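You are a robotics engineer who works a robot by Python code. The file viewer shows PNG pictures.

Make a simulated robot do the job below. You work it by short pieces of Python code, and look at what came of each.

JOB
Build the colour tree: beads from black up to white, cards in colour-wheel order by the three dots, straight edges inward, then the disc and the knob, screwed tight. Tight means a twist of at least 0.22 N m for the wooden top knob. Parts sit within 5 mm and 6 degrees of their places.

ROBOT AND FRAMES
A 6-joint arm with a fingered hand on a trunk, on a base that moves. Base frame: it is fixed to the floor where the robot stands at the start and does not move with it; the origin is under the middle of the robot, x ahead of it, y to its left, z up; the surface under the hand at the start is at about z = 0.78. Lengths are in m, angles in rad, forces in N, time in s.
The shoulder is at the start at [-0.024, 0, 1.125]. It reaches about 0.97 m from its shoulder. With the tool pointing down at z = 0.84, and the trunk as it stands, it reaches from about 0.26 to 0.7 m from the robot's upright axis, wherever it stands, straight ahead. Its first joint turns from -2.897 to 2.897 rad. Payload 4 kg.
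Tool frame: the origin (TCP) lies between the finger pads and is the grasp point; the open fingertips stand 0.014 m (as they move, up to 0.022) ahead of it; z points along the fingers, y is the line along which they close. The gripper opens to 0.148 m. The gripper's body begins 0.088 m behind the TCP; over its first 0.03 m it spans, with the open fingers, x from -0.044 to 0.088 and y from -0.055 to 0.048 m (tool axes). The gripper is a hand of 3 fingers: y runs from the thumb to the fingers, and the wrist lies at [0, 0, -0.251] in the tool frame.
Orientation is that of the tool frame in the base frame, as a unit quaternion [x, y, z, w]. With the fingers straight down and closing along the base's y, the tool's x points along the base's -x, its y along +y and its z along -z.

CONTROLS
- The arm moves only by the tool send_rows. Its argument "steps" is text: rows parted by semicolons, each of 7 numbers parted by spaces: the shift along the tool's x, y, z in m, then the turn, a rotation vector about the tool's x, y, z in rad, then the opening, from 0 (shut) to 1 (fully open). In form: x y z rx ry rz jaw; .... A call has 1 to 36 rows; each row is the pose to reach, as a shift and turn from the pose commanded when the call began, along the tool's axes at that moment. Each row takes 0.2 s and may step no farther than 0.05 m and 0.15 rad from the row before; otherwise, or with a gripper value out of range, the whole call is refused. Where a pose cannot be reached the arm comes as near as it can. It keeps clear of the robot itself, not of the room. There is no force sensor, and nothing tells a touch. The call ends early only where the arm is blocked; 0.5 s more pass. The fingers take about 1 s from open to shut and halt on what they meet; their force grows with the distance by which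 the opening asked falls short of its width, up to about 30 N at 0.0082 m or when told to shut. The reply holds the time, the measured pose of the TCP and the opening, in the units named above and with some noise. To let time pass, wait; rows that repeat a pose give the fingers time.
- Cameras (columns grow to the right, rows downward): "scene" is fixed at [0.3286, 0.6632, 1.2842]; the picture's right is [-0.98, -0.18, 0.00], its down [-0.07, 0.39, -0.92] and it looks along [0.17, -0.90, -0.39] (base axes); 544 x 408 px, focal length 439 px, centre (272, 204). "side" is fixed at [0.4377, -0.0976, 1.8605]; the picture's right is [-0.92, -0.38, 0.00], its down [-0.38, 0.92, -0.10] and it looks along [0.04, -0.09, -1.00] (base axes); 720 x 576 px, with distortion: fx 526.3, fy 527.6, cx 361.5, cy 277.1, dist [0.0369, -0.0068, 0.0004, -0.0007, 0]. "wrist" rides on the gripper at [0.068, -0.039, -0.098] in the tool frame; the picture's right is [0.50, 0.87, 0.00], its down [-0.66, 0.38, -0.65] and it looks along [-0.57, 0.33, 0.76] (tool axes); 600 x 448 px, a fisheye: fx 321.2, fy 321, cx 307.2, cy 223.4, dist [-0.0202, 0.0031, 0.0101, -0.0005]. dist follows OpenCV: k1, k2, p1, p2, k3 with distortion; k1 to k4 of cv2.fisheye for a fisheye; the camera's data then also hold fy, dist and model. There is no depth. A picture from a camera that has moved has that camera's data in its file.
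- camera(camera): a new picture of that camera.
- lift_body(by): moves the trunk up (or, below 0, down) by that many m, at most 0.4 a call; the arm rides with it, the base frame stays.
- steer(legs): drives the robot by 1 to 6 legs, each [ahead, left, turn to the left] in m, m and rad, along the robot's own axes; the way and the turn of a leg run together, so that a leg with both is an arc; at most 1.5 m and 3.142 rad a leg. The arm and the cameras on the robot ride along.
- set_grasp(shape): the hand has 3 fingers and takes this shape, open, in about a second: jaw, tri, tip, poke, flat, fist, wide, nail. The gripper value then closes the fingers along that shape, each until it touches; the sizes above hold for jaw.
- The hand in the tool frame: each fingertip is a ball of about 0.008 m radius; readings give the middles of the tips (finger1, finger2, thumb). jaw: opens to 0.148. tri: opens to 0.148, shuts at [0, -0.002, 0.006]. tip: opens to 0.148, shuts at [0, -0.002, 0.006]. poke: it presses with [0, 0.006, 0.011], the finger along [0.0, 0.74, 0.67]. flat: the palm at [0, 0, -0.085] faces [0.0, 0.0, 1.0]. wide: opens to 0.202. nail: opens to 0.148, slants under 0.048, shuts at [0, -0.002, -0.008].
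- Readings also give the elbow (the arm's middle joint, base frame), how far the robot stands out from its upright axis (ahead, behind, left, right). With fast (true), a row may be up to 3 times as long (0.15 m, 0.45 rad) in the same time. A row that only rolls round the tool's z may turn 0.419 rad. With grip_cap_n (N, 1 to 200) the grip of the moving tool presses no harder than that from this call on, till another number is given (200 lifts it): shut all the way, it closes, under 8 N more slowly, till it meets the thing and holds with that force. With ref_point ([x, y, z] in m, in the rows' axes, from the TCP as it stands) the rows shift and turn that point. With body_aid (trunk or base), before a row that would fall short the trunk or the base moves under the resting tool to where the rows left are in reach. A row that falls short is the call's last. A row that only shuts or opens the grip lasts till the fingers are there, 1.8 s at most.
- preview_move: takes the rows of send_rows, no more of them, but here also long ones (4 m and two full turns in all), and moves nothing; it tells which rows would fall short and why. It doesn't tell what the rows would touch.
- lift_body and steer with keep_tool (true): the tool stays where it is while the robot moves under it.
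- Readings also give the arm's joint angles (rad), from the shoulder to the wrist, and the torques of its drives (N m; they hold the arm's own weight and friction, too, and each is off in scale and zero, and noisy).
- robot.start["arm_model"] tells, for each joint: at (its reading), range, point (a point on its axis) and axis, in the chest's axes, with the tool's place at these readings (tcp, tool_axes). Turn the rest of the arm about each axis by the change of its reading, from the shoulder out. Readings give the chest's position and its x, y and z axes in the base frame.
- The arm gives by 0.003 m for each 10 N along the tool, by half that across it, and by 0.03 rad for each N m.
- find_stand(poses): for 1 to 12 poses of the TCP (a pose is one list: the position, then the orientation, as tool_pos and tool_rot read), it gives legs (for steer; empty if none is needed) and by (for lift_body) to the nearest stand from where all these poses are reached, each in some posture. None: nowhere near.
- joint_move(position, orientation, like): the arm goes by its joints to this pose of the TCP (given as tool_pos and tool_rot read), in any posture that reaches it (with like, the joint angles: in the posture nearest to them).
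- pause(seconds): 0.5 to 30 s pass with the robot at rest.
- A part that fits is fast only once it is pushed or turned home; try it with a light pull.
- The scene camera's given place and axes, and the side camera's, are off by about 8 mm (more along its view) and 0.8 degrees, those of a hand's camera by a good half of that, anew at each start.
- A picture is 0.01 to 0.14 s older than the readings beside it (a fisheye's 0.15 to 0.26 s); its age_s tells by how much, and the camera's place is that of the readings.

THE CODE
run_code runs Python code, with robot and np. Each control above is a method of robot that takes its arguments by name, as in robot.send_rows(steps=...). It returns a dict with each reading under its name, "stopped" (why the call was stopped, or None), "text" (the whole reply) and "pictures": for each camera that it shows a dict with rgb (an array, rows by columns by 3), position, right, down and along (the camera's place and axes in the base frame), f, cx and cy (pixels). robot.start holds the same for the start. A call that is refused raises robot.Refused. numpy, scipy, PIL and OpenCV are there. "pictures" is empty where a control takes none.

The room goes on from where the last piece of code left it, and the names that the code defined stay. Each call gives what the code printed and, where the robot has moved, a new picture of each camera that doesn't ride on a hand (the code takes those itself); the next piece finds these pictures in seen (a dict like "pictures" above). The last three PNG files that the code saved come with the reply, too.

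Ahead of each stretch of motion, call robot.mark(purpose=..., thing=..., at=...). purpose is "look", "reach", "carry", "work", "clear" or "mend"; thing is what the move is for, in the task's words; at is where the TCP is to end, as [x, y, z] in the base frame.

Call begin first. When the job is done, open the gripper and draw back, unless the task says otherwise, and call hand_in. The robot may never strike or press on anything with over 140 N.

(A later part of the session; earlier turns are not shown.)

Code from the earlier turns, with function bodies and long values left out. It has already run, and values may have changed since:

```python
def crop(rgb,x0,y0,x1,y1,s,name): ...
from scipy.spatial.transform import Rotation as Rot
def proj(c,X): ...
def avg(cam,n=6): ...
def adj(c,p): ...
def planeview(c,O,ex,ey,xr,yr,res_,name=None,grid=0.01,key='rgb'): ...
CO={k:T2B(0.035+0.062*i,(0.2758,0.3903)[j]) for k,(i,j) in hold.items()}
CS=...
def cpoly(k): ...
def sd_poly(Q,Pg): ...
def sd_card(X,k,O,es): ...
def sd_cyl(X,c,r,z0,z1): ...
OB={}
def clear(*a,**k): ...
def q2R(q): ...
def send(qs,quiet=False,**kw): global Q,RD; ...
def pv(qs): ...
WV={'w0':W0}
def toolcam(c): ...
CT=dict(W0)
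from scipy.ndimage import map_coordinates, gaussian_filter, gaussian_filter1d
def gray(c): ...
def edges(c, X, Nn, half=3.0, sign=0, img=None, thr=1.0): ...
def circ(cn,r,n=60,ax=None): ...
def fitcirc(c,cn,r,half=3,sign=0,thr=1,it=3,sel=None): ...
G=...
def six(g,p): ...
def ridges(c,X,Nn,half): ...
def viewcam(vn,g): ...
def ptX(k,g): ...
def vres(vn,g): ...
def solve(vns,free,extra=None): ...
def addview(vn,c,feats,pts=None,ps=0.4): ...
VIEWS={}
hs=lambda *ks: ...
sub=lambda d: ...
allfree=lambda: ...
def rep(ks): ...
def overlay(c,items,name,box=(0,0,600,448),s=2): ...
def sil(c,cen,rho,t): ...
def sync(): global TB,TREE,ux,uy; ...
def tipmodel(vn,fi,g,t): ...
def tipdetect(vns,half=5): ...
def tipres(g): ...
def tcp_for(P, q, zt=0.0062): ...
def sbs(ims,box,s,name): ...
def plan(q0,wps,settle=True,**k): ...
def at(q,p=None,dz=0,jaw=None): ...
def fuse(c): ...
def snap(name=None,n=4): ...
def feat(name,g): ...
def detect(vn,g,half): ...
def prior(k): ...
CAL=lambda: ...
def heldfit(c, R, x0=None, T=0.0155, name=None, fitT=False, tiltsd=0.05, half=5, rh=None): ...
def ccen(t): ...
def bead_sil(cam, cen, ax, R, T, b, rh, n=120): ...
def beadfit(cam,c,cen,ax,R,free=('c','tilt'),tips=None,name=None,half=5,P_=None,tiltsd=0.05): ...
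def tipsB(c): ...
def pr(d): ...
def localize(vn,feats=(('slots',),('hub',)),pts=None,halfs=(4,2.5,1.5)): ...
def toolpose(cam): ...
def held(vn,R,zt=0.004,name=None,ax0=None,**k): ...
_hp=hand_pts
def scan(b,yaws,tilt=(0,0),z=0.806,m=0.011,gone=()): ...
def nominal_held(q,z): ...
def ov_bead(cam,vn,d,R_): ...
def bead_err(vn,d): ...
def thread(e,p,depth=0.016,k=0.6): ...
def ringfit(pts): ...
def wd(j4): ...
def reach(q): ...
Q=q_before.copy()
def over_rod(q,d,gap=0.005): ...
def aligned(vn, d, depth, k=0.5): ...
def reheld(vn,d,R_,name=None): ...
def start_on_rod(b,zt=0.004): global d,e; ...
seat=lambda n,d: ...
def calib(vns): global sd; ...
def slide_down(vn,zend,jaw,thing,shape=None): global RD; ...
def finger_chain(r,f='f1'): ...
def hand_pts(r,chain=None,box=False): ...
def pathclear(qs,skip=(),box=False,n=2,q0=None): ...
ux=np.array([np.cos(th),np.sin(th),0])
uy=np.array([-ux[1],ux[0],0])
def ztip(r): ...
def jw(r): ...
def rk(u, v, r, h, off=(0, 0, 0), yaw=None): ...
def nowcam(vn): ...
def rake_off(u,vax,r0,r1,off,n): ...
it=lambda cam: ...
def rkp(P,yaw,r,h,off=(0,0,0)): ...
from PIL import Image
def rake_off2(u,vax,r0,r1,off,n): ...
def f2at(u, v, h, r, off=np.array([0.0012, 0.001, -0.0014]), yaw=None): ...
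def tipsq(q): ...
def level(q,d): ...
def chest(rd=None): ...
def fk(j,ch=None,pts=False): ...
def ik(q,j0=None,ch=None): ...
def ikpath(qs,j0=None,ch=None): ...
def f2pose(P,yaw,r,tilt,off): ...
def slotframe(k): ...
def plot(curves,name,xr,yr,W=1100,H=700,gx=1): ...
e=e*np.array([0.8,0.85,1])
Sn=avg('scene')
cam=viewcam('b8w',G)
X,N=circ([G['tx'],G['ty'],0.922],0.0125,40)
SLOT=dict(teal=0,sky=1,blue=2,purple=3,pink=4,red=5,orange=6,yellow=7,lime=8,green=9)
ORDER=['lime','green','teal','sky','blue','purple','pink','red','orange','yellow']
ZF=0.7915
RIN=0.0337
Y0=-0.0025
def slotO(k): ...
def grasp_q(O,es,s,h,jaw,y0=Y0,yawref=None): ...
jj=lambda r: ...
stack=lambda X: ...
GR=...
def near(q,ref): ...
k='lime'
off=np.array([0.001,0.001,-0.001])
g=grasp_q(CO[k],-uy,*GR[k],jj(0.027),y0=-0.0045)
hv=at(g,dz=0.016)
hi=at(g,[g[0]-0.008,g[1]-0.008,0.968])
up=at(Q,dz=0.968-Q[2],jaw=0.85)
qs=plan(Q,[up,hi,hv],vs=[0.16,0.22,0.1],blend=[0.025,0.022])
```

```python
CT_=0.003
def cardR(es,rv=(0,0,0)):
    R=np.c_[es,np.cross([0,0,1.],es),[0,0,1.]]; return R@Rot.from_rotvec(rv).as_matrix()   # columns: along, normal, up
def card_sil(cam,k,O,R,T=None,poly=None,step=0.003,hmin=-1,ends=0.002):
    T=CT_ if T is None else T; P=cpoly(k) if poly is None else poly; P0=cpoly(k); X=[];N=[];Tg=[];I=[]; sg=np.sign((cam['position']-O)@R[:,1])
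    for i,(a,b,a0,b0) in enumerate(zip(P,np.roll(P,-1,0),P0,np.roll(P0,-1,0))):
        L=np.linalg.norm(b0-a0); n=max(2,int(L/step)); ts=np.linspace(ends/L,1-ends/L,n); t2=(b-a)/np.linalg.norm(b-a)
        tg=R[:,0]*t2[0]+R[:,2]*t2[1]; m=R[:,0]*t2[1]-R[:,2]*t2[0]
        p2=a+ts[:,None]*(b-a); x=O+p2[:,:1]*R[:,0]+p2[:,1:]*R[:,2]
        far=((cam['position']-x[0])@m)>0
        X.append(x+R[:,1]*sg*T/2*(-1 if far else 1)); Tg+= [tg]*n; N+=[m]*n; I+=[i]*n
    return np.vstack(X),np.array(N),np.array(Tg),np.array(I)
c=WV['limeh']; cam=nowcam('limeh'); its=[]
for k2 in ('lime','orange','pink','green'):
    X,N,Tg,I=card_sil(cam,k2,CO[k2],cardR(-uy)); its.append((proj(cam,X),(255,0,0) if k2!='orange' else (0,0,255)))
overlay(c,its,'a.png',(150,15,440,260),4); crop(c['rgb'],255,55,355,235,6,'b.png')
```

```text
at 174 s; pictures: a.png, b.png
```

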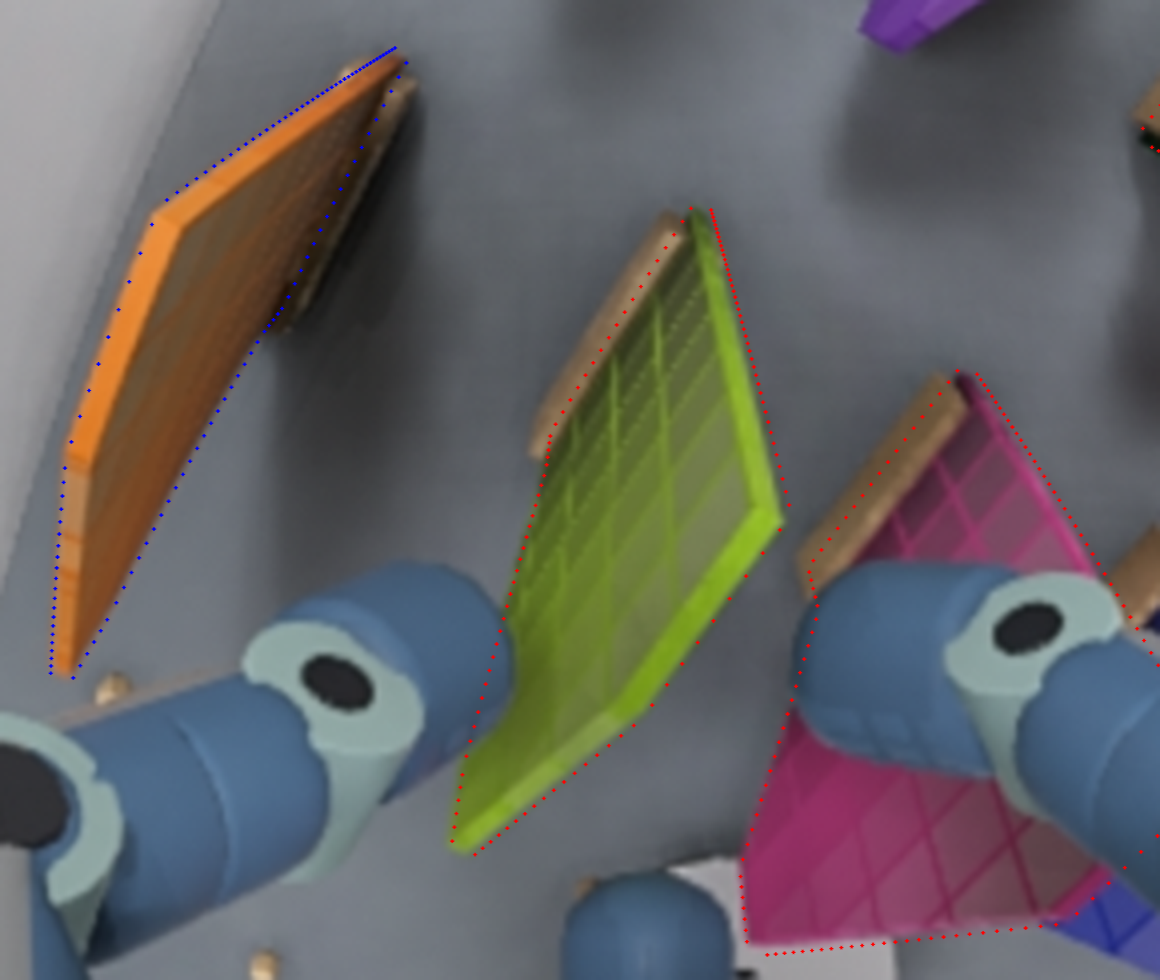

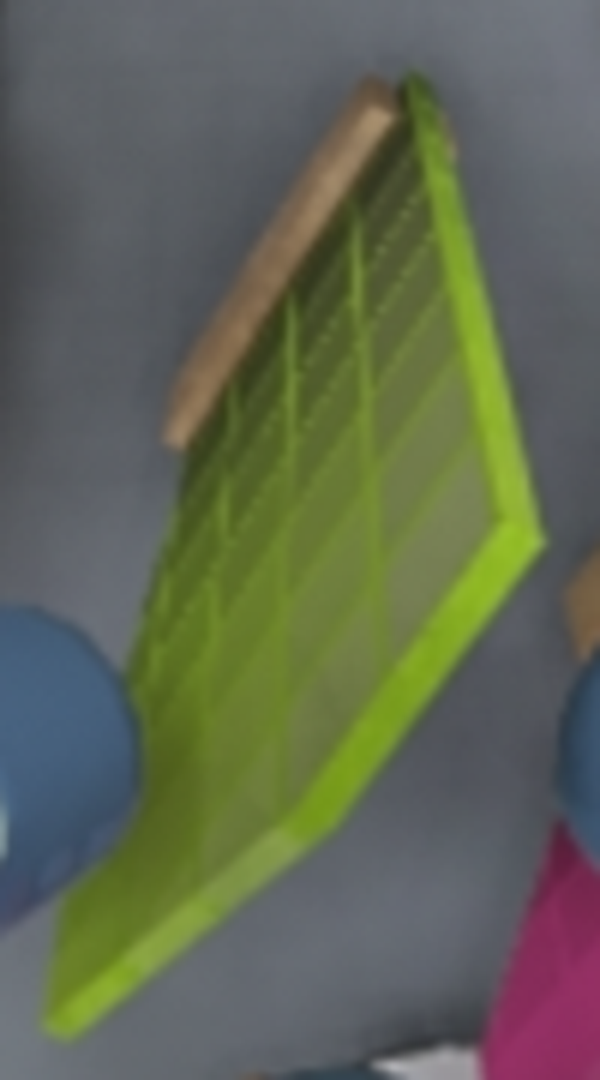

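```python
CM=np.array([[0.707,-0.707,0],[0.408,0.408,-0.816],[0.577*0.45]*3])
def cedges(c,cam,X,N,half,thr=2.0):
    if 'cc' not in c: c['cc']=c['rgbf']@CM.T
    uv=proj(cam,X); return uv
def cedge(c,uv,n,half,thr=2.0,hue=None):
    if 'cc' not in c: c['cc']=c['rgbf']@CM.T
    ts=np.arange(-half-2,half+2.01,0.125); pts=uv[:,None]+n[:,None]*ts[None,:,None]; t_=np.c_[-n[:,1],n[:,0]]
    pr=np.stack([sum(map_coordinates(c['cc'][...,ch],[pts[...,1]+k*t_[:,1:2],pts[...,0]+k*t_[:,0:1]],order=1,mode='nearest') for k in(-.6,0,.6))/3 for ch in range(3)],-1)
    D=gaussian_filter1d(pr,5,axis=1,order=1)*8; sm=gaussian_filter1d(pr,3,axis=1); ins=np.roll(sm,10,1); outs=np.roll(sm,-12,1)
    def ang(a): return np.degrees(np.arccos(np.clip((a[...,:2]@hue)/np.maximum(np.linalg.norm(a[...,:2],axis=-1),1e-6),-1,1)))
    isin=(ang(ins)<17)&(np.linalg.norm(ins[...,:2],axis=-1)>9)
    isout=(ang(outs)>13)|(np.linalg.norm(outs[...,:2],axis=-1)<0.55*np.linalg.norm(ins[...,:2],axis=-1))
    s=np.linalg.norm(D,axis=-1); s2=np.where(isin&isout&(np.abs(ts)<=half)&(s>=np.roll(s,1,1))&(s>=np.roll(s,-1,1)),s,-1); i=s2.argmax(1); st=s2[np.arange(len(i)),i]
    H,W=c['cc'].shape[:2]; ok=(st>thr)&(uv[:,0]>4)&(uv[:,0]<W-5)&(uv[:,1]>4)&(uv[:,1]<H-5)
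    return uv+n*ts[i][:,None],ok
def hue_at(c,uv):
    v=c['rgbf'][int(uv[1])-1:int(uv[1])+2,int(uv[0])-1:int(uv[0])+2].reshape(-1,3).mean(0)@CM.T; return v[:2]/np.linalg.norm(v[:2])
c=WV['limeh']; HUE={k:hue_at(c,uv) for k,uv in dict(lime=(325,168),orange=(181,100),pink=(350,235),green=(475,75),red=(515,145),yellow=(585,205),purple=(378,14),blue=(446,160),teal=(498,200)).items()}
HUE['sky']=hue_at(WV['b8c'],(400,370)); print({k:np.degrees(np.arctan2(v[1],v[0])).round(0) for k,v in HUE.items()})
def handmask(c,X,cam,pad=0.001):
    # True where the point is hidden by the fingers
    p,R=toolpose(cam); tips=np.array(c['rd']['fingertips']); r=np.hypot(tips[:,0],tips[:,1]).mean(); Pn,Rr,L=_hp(r,None,False); m=(L!='palm')&(L!='cam')
    S=p+Pn[m]@R.T-cam['position']; Dv=X-cam['position']; dist=np.linalg.norm(Dv,axis=1); u=Dv/dist[:,None]; t=u@S.T
    d2=(S**2).sum(1)[None]-t**2; return ((d2<(0.0105+pad)**2)&(t<dist[:,None]+0.004)).any(1)
def carddet(c,cam,k,O,R,half,poly=None,T=None,hmin=-1):
    X,N,Tg,I=card_sil(cam,k,O,R,T,poly); uv=proj(cam,X); tg=proj(cam,X+Tg*1e-4)-uv; tg/=np.linalg.norm(tg,axis=1)[:,None]; n=np.c_[-tg[:,1],tg[:,0]]
    n*=np.sign(((proj(cam,X+N*1e-4)-uv)*n).sum(1))[:,None]
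    sg=np.sign((cam['position']-O)@R[:,1]); 
    e,ok=cedge(c,uv,n,half,hue=HUE[k]); ok&=((X-O)@R[:,2]>hmin)
    if cam.get('model')=='fisheye': ok&=~handmask(c,X,cam)&(uv[:,1]<408)
    return e,n,ok
def cardfit(views,k,O,R,sd,halfs=(4,2.5,1.5,1.2),hmin=-1,name=None,shape_sd=None,sig=0.25):
    # views: list of (c,cam). x: shift in card axes(3), rotation in card axes about the tab middle(3), W,h1,h2, T, tab, top
    ssd=np.array([1e-6]*6 if shape_sd is None else shape_sd); sdv=np.r_[sd,ssd]; x=np.zeros(12); piv=np.array([0.028,0,0])
    def mod(x):
        R2=R@Rot.from_rotvec(x[3:6]).as_matrix(); O2=O+R@(x[:3]+piv)-R2@piv; P=cpoly(k).copy(); P[3:5,0]+=x[6]; P[3,1]+=x[7]; P[4,1]+=x[8]; P[1:3,0]+=x[10]; P[5,0]+=x[11]
        return O2,R2,P,CT_+x[9]
    for h in halfs:
        O2,R2,P,T=mod(x); D=[carddet(c,cam,k,O2,R2,h,P,T,hmin) for c,cam in views]
        def f(x):
            O2,R2,P,T=mod(x); return np.concatenate([((proj(cam,card_sil(cam,k,O2,R2,T,P)[0])-e)*n).sum(1)[ok] for (c,cam),(e,n,ok) in zip(views,D)])/sig
        idx=np.where(sdv>2e-6)[0]
        for _ in range(3):
            r=f(x); w=1/(1+(r/max(1,h/1.5))**2); J=np.zeros((len(r),12))
            for i in idx: J[:,i]=(f(x+np.eye(12)[i]*1e-6)-r)/1e-6
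            H=J.T@(J*w[:,None])*0.5+np.diag(1/sdv**2); x=x+np.linalg.solve(H,-0.5*J.T@(w*r)-x/sdv**2)
    O2,R2,P,T=mod(x); r=f(x)
    if name:
        c,cam=views[0]; uv=proj(cam,card_sil(cam,k,O2,R2,T,P)[0]); e,n,ok=D[0]; b=(int(uv[:,0].min()-25),int(uv[:,1].min()-20),int(uv[:,0].max()+25),int(uv[:,1].max()+12))
        overlay(c,[(uv,(255,255,255)),(e[ok],(255,0,0) if k not in('red','pink','orange') else (0,0,255))],name,b,min(6,1000/(b[3]-b[1])))
    return dict(O=O2,R=R2,P=P,T=T,x=x,sd=np.sqrt(np.diag(np.linalg.inv(H))),res=float(np.median(np.abs(r))*sig),n=[int(d_[2].sum()) for d_ in D])
f_=cardfit([(c,nowcam('limeh'))],'lime',CO['lime'],cardR(-uy),[.003,.003,.002,.015,.003,.015],hmin=0.02,name='a.png',shape_sd=[.002,.003,.003,.0005,.0005,.0005]); print((f_['x']*1000).round(2),(f_['sd']*1000).round(2),f_['res'],f_['n'])
```

```text
{'lime': np.float64(106.0), 'orange': np.float64(58.0), 'pink': np.float64(-1.0), 'green': np.float64(169.0), 'red': np.float64(29.0), 'yellow': np.float64(81.0), 'purple': np.float64(-58.0), 'blue': np.float64(-51.0), 'teal': np.float64(-150.0), 'sky': np.float64(-127.0)}
[ 1.96  0.58 -2.2   1.56  0.47 -8.19 -0.18 -0.18 -0.76 -0.11 -0.03 -0.54] [0.6  0.45 1.35 2.9  2.68 5.34 0.91 2.89 0.83 0.38 0.49 0.41] 0.0813788403447625 [76]
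at 174 s; pictures: a.png
```

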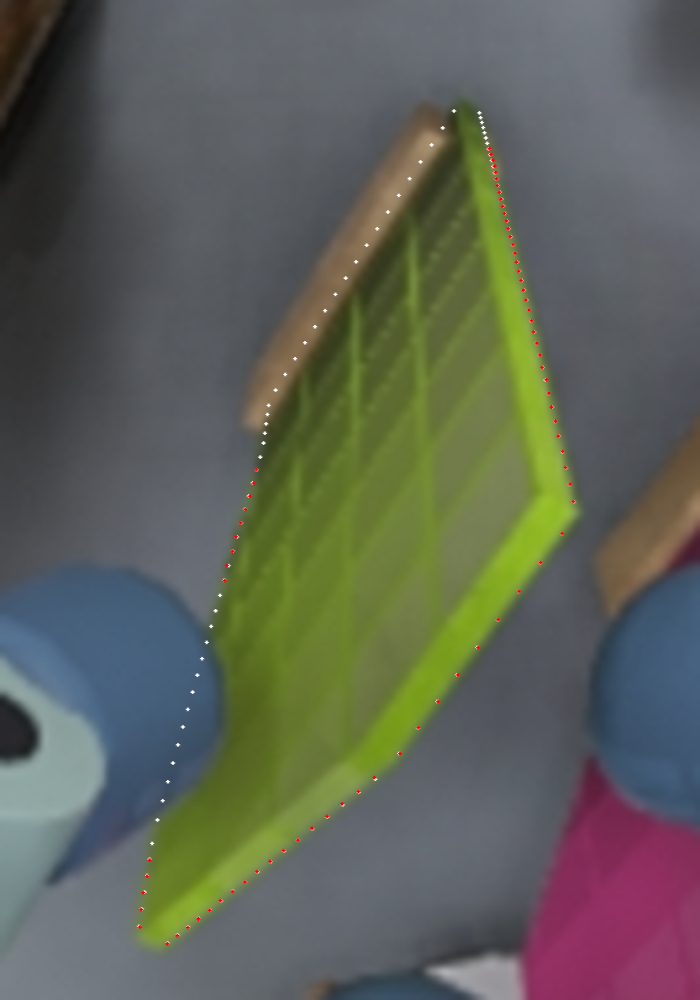

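```python
def grasp_from_fit(k,f_,vn,koff=0.5,OF=np.array([0.0008,0.0009,-0.0008])):
    cam=nowcam(vn); p,R=toolpose(cam); s,h=GR[k]; P_=f_['O']+f_['R']@[s,0,h]
    q=Q.copy(); es=f_['R'][:,0]; dyaw=np.arctan2(es[1],es[0])-np.arctan2(-R[1,0],-R[0,0]); dyaw=(dyaw+np.pi)%(2*np.pi)-np.pi; q[3]+=0.5*dyaw
    off=(1-koff)*(p-Q[:3])+koff*OF
    q[:3]=P_-R@np.array([0,Y0,0.006])-off; return q
g=grasp_from_fit('lime',f_,'limeh'); print(((g-Q)[:4]*1000).round(1)); g[6]=jj(0.023)
send(plan(Q,[g],v=0.05))
send([at(Q,jaw=0)],grip_cap_n=10)
snap('limeg'); c=WV['limeg']; Image.fromarray(c['rgb']).resize((1200,896)).save('b.png')
f2_=cardfit([(c,nowcam('limeg'))],'lime',f_['O'],f_['R'],[.001,.001,.001,.03,.01,.015],hmin=0.02,name='a.png'); print((f2_['x']*1000).round(2),(f2_['sd']*1000).round(2),f2_['res'],f2_['n'])
p,R=toolpose(nowcam('limeg')); print('top in tool',R.T@(f2_['O']+f2_['R']@[GR['lime'][0],0,GR['lime'][1]]-p))
```

```text
[ -1.   -2.  -18.4  -3.3]
t=175.2 pos=[ 0.5457 -0.0601  0.908 ] yaw=-86.2 tilt=[0.1 0.1] err_mm=[ 0.5  0.6 -0.6] w=0.0297 stop=None
   tips [[0.0206, 0.0121, 0.0062], [-0.0204, 0.0109, 0.0061], [-0.0006, -0.0228, 0.0057]] j [-0.115, 0.527, 0.0, 1.782, -0.024, 0.7, 0.068] tq [0.72, -18.87, -0.83, -5.73, 0.16, 0.02, 0.15]
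t=176.7 pos=[ 0.5458 -0.06    0.9082] yaw=-86.2 tilt=[ 0.1 -0.1] err_mm=[ 0.6  0.7 -0.4] w=0.0003 stop=None
   tips [[0.0063, 0.005, 0.0058], [-0.0067, 0.0056, 0.006], [-0.0001, -0.0102, 0.0052]] j [-0.115, 0.527, 0.0, 1.784, -0.024, 0.7, 0.068] tq [-0.05, -18.63, -0.56, -6.46, 0.18, 0.14, 0.1]
[ 0.23  0.6  -2.04 -7.01 -1.75  3.03  0.    0.    0.    0.    0.    0.  ] [0.5  0.42 0.49 4.75 4.22 5.76 0.   0.   0.   0.   0.   0.  ] 0.07888133326615332 [63]
top in tool [-0.     -0.0012  0.0084]
at 177 s; pictures: scene, side, b.png, a.png
```

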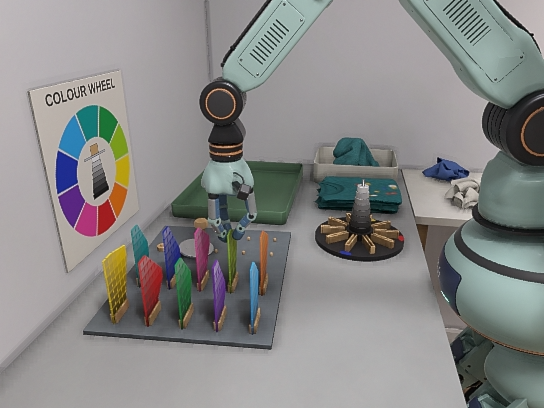

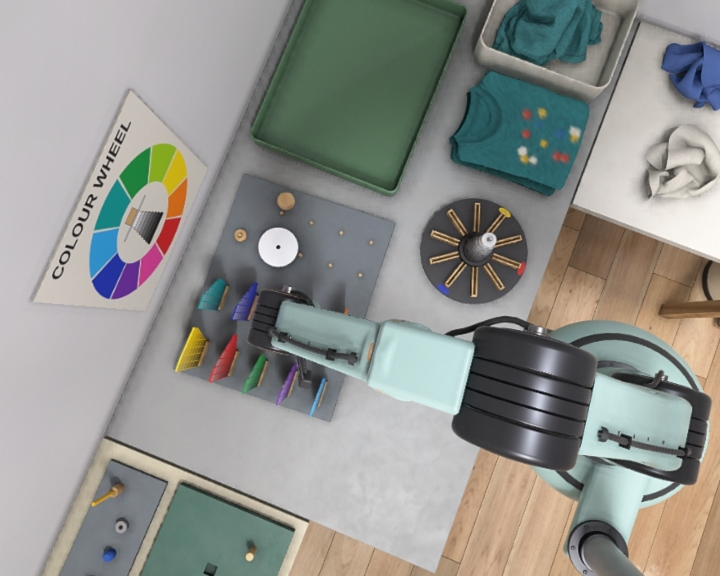

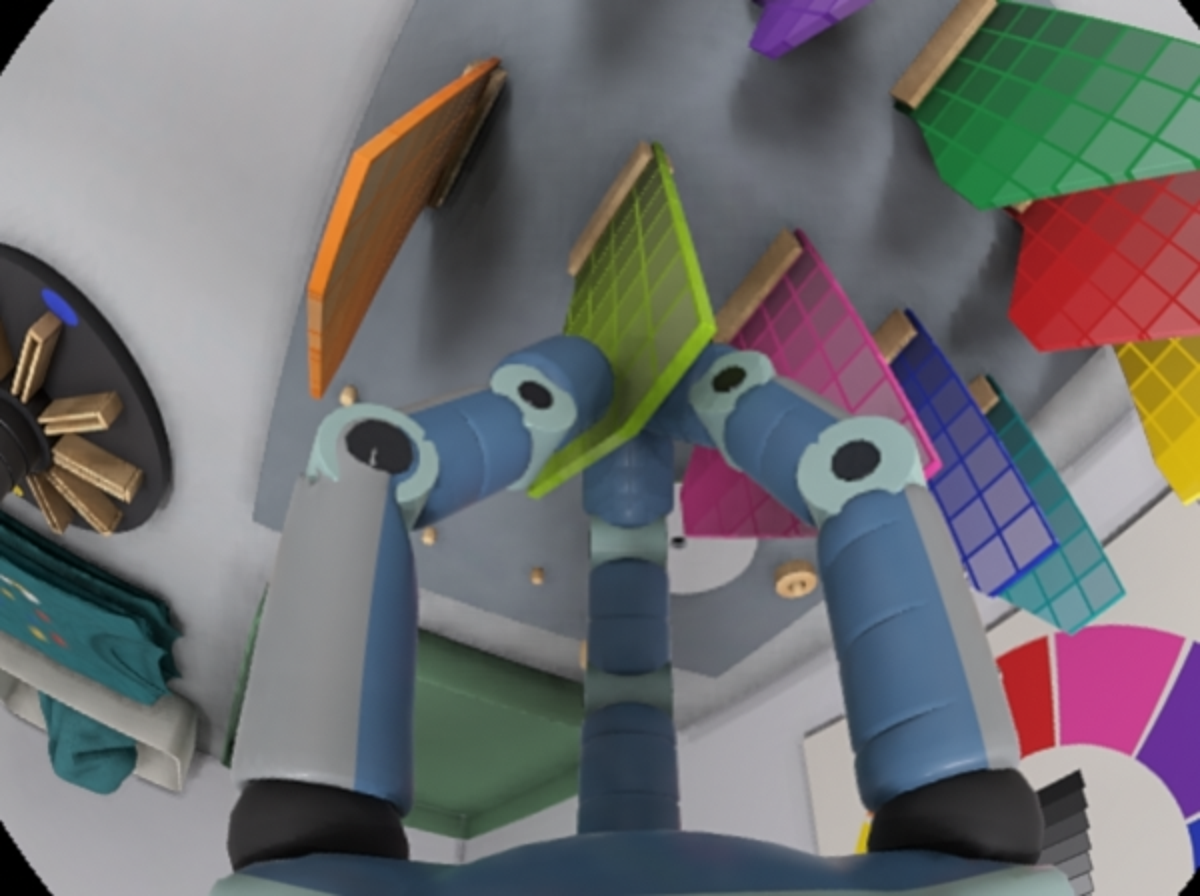

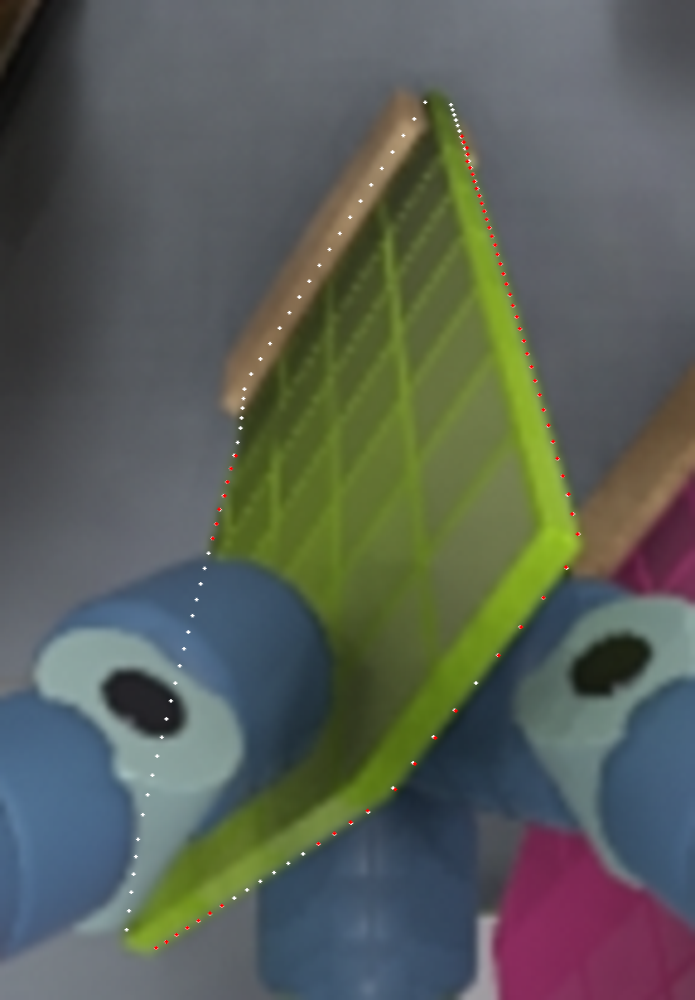

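```python
ims=[]
for vn,k2 in (('b8c','orange'),('b8c','sky'),('b6v','orange')):
    cam=viewcam(vn,G) if vn in VIEWS else nowcam(vn); cam['rgb']=WV[vn]['rgb']; O=CO[k2]-ux*0.0015; O=np.r_[O[:2],0.7885]
    ims.append(planeview(cam,O,-uy,[0,0,1],(-0.01,0.095),(-0.008,0.14),0.00022))
Image.fromarray(np.hstack(ims)).save('a.png')
ims=[]
for vn,k2 in (('limeg','green'),('limeg','red'),('limeg','blue')):
    cam=nowcam(vn); cam['rgb']=WV[vn]['rgb']; O=CO[k2]-ux*0.0015; O=np.r_[O[:2],0.7885]
    ims.append(planeview(cam,O,-uy,[0,0,1],(-0.01,0.095),(-0.008,0.14),0.00022))
Image.fromarray(np.hstack(ims)).save('b.png')
```

```text
at 177 s; pictures: a.png, b.png
```

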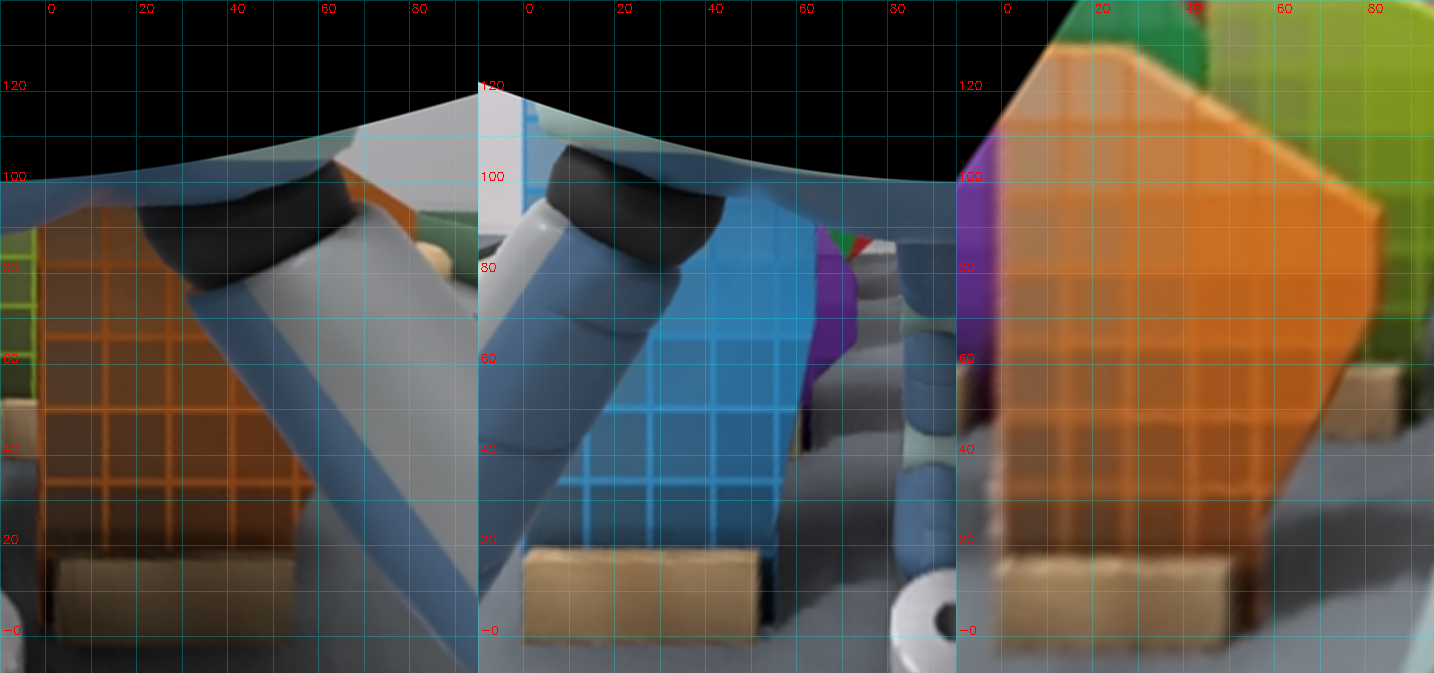

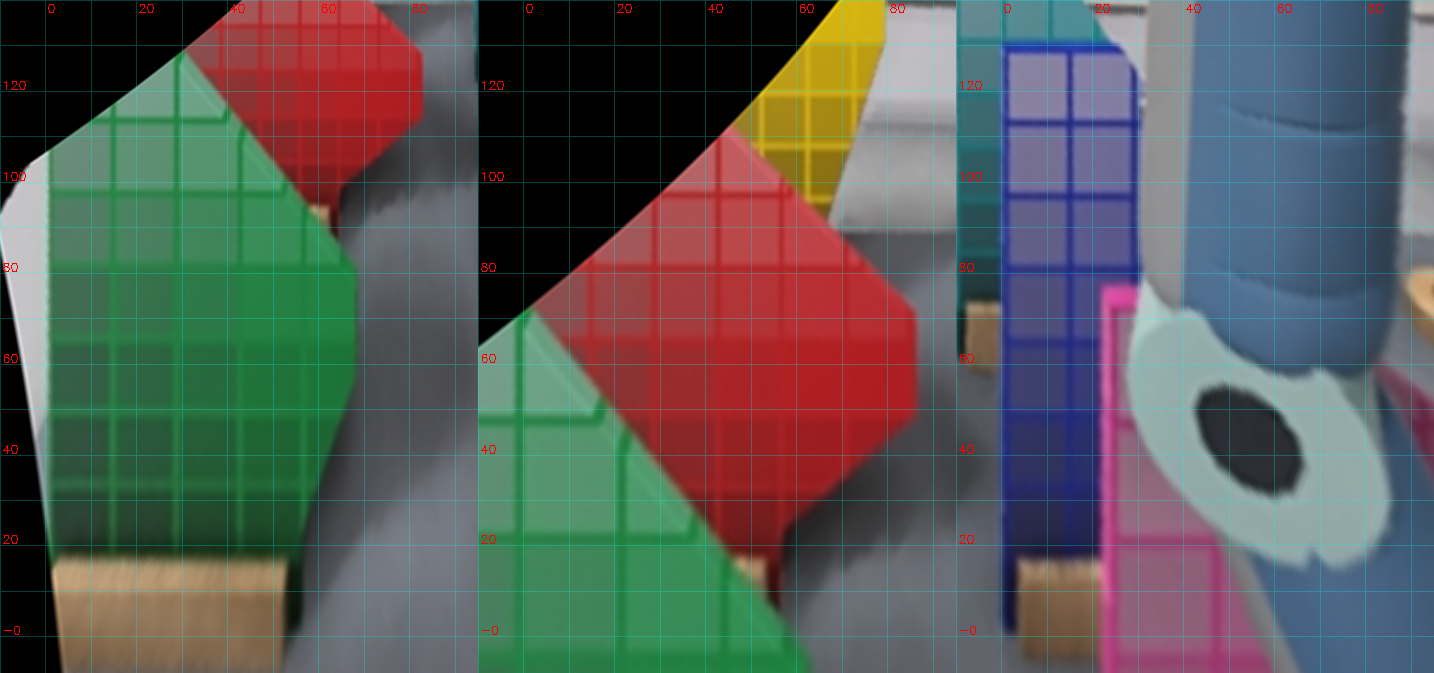

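```python
TABH=23
def cpoly(k):
    W,h1,h2=CS[k]; return np.array([(0,0),(56,0),(56,TABH),(W,h1),(W,h2),(28,128),(0,128)])/1000.
CS.update(red=(86,48,70),green=(67,55,79),orange=(83,72,93)); 
for k in ('lime','pink','blue','teal','sky','purple','yellow'): W,h1,h2=CS[k]; CS[k]=(W,h1-1,h2-1.5)
for k in CO: CO[k][2]=0.7895
VW=lambda vn:(WV[vn],viewcam(vn,G) if vn in VIEWS else nowcam(vn))
use=dict(lime=['limeh','limeg','b6w'],orange=['limeh','limeg','b6w','b8u','b8a'],green=['limeh','limeg'],red=['limeh','limeg'],pink=['limeh','limeg','b6w'],sky=['b8a','b8c','b8u'],purple=['b8a','b8c','b8u','limeh'],teal=['limeh','limeg','b6w'],yellow=['limeg','b6w','b7i'],blue=['limeg','b7h','b7d'])
for k,vs_ in use.items():
    f_=cardfit([VW(v) for v in vs_],k,CO[k],cardR(-uy),[.002,.0007,.0007,.004,.002,.005],hmin=0.02,name=f'{k}.png' if k in('lime','pink','green') else None,shape_sd=[.003,.004,.004,.0004,1e-6,.0006],sig=0.35,halfs=(5,3,2,1.5))
    print(k,(f_['x']*1000).round(1),(f_['sd'][6:9]*1000).round(1),round(f_['res'],2),f_['n'])
```

```text
lime [ 0.4 -0.7  0.  -4.5 -2.   0.5 -1.9 -2.3 -1.   0.1  0.  -0.5] [0.4 1.5 0.5] 0.29 [70, 67, 34]
orange [ -0.5   0.3  -0.2  -1.1   1.2 -12.8  -1.5   0.   -0.6   0.4   0.   -1.1] [0.3 0.8 0.4] 0.26 [73, 92, 49, 48, 27]
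green [ 0.6  0.1  0.2 -1.4 -0.9 -2.4  0.7 -0.1 -3.2  0.1  0.  -1.3] [0.2 1.  0.5] 0.23 [63, 55]
red [ 0.9 -0.2 -0.5  0.  -0.2  0.2 -0.3  0.6 -1.6  0.1  0.  -0.2] [0.3 0.5 0.5] 0.23 [51, 39]
pink [ 0.4 -0.2 -0.2 -2.9 -0.6 -0.8 -1.4 -2.5 -2.5  0.3  0.  -0.3] [0.6 1.2 0.6] 0.48 [64, 56, 17]
sky [-0.2  0.  -0.3  2.9 -0.6 -1.9 -1.7 -3.  -3.6 -0.2  0.  -0. ] [0.2 1.1 1.2] 0.22 [22, 23, 40]
purple [-0.7  0.4 -0.   0.8 -0.8 -1.8 -1.1 -3.8 -0.2  0.2  0.  -0.7] [0.3 0.6 0.5] 0.3 [14, 14, 50, 17]
teal [ 0.7 -0.3  0.2  0.9  0.   0.1 -3.5  0.  -3.2  0.   0.  -1.1] [2.3 4.  3.6] 0.15 [18, 46, 21]
yellow [  0.5  -0.6  -0.6  -0.1  -0.5  -0.7  -0.8 -10.7  -0.3  -0.    0.   -0.1] [0.4 1.2 0.6] 0.1 [23, 40, 36]
numpy/_core/fromnumeric.py:3860: RuntimeWarning: Mean of empty slice.
  return _methods._mean(a, axis=axis, dtype=dtype,
numpy/_core/_methods.py:144: RuntimeWarning: invalid value encountered in scalar divide
  ret = ret.dtype.type(ret / rcount)
blue [0. 0. 0. 0. 0. 0. 0. 0. 0. 0. 0. 0.] [3. 4. 4.] nan [0, 0, 0]
at 177 s; pictures: lime.png, green.png, pink.png
```

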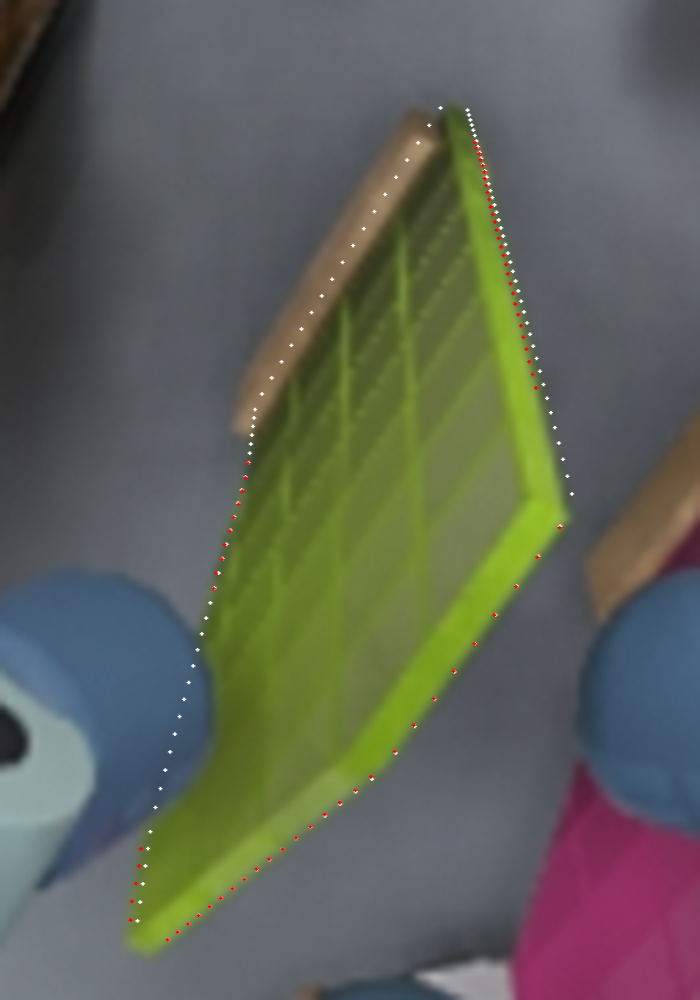

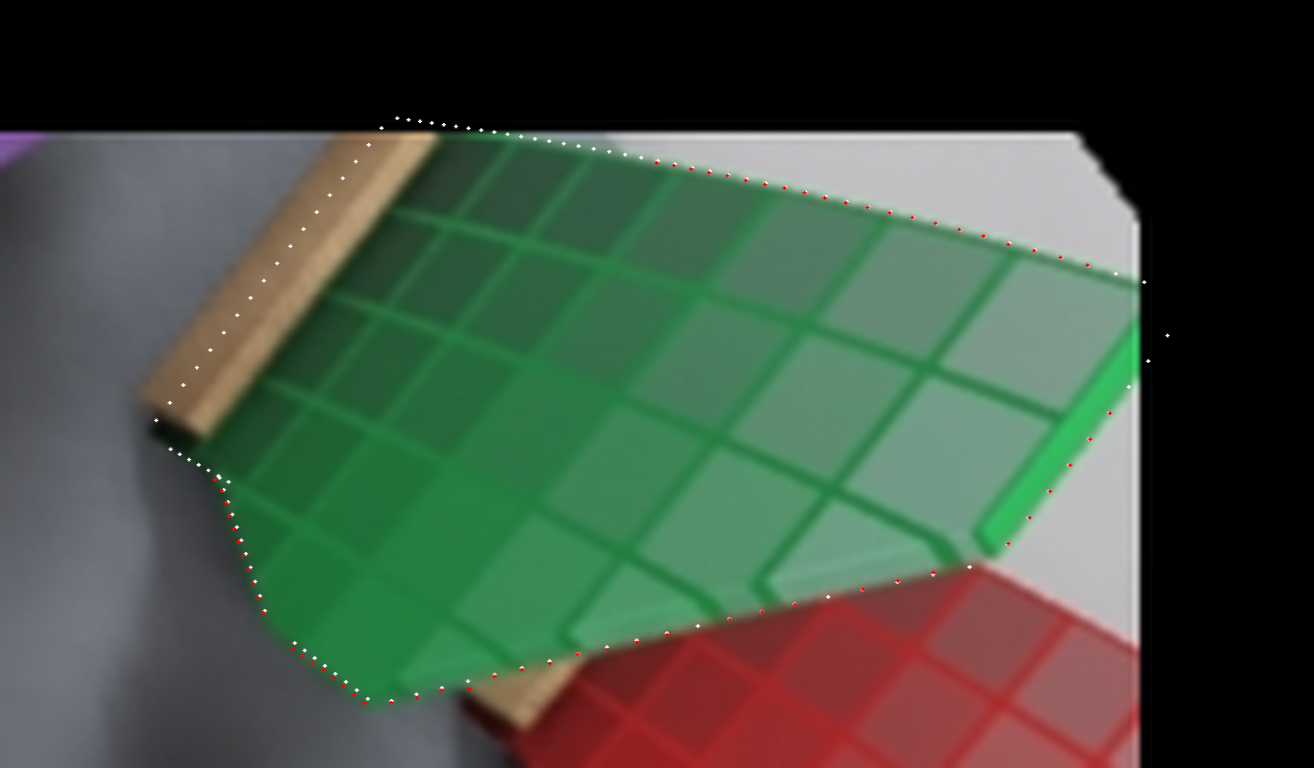

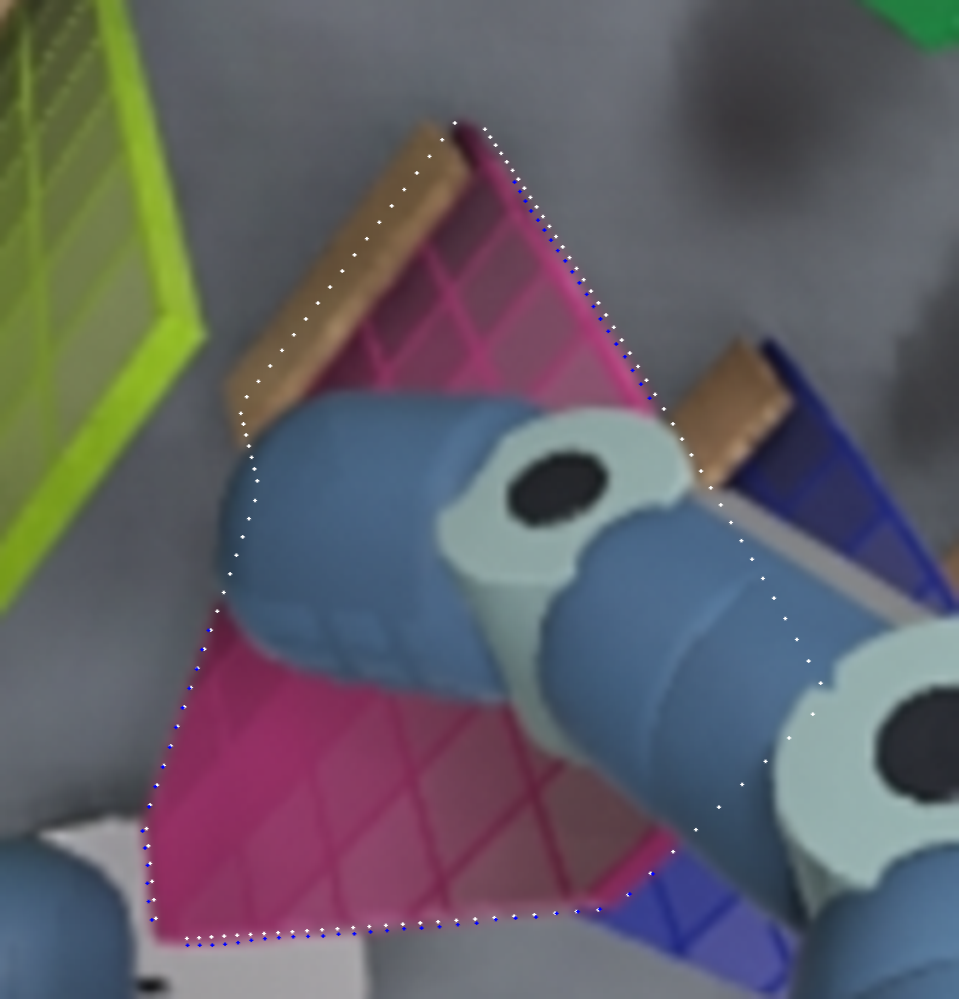

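```python
CS.update(lime=(73,85,104.5),orange=(81.5,72,92.5),green=(67.5,55,76),red=(85.7,48.5,68.5),pink=(89.5,58.5,79),sky=(64.3,70,88),purple=(71,34,56),teal=(59,48,66),yellow=(80,99,115))
def cpoly(k):
    W,h1,h2=CS[k]; return np.array([(0,0),(56,0),(56,TABH),(W,h1),(W,h2),(27.4,128),(0,128)])/1000.
HUE['blue']=hue_at(WV['limeg'],(470,215)); print(np.degrees(np.arctan2(*HUE['blue'][::-1])))
for k in GR: GR[k]=(GR[k][0],GR[k][1]-0.002)
robot.mark(purpose='carry',thing='lime card',at=[0.313,-0.383,0.913])
send(plan(Q,[at(Q,dz=0.02),at(Q,dz=0.045)],vs=[0.06,0.1],blend=0.005))
snap('limel'); c=WV['limel']; Image.fromarray(c['rgb']).resize((1200,896)).save('b.png')
CTH=adj(CT,six(G,'he'))
def nominal_card(k):
    R=cardR(np.array([-1.,0,0]))@np.eye(3); R=np.c_[[-1.,0,0],[0,1.,0],[0,0,-1.]]; s,h=GR[k]; return np.array([0,Y0,0.006])-R@[s,0,h],R
O,R=nominal_card('lime'); X,N,Tg,I=card_sil(CTH,'lime',O,R); overlay(c,[(proj(CTH,X),(255,0,0))],'a.png',(250,50,380,260),5)
```

```text
-93.39594004255795
t=178.0 pos=[ 0.5462 -0.0602  0.9527] yaw=-86.2 tilt=[ 0.1 -0.1] err_mm=[ 1.   0.5 -0.9] w=0.0 stop=None
   tips [[0.0063, 0.005, 0.0058], [-0.0058, 0.0038, 0.0067], [0.0006, -0.0087, 0.0065]] j [-0.119, 0.45, 0.0, 1.763, -0.023, 0.794, 0.066] tq [-0.35, -17.98, -1.0, -6.38, 0.15, 0.11, 0.11]
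at 178 s; pictures: scene, side, b.png, a.png
```

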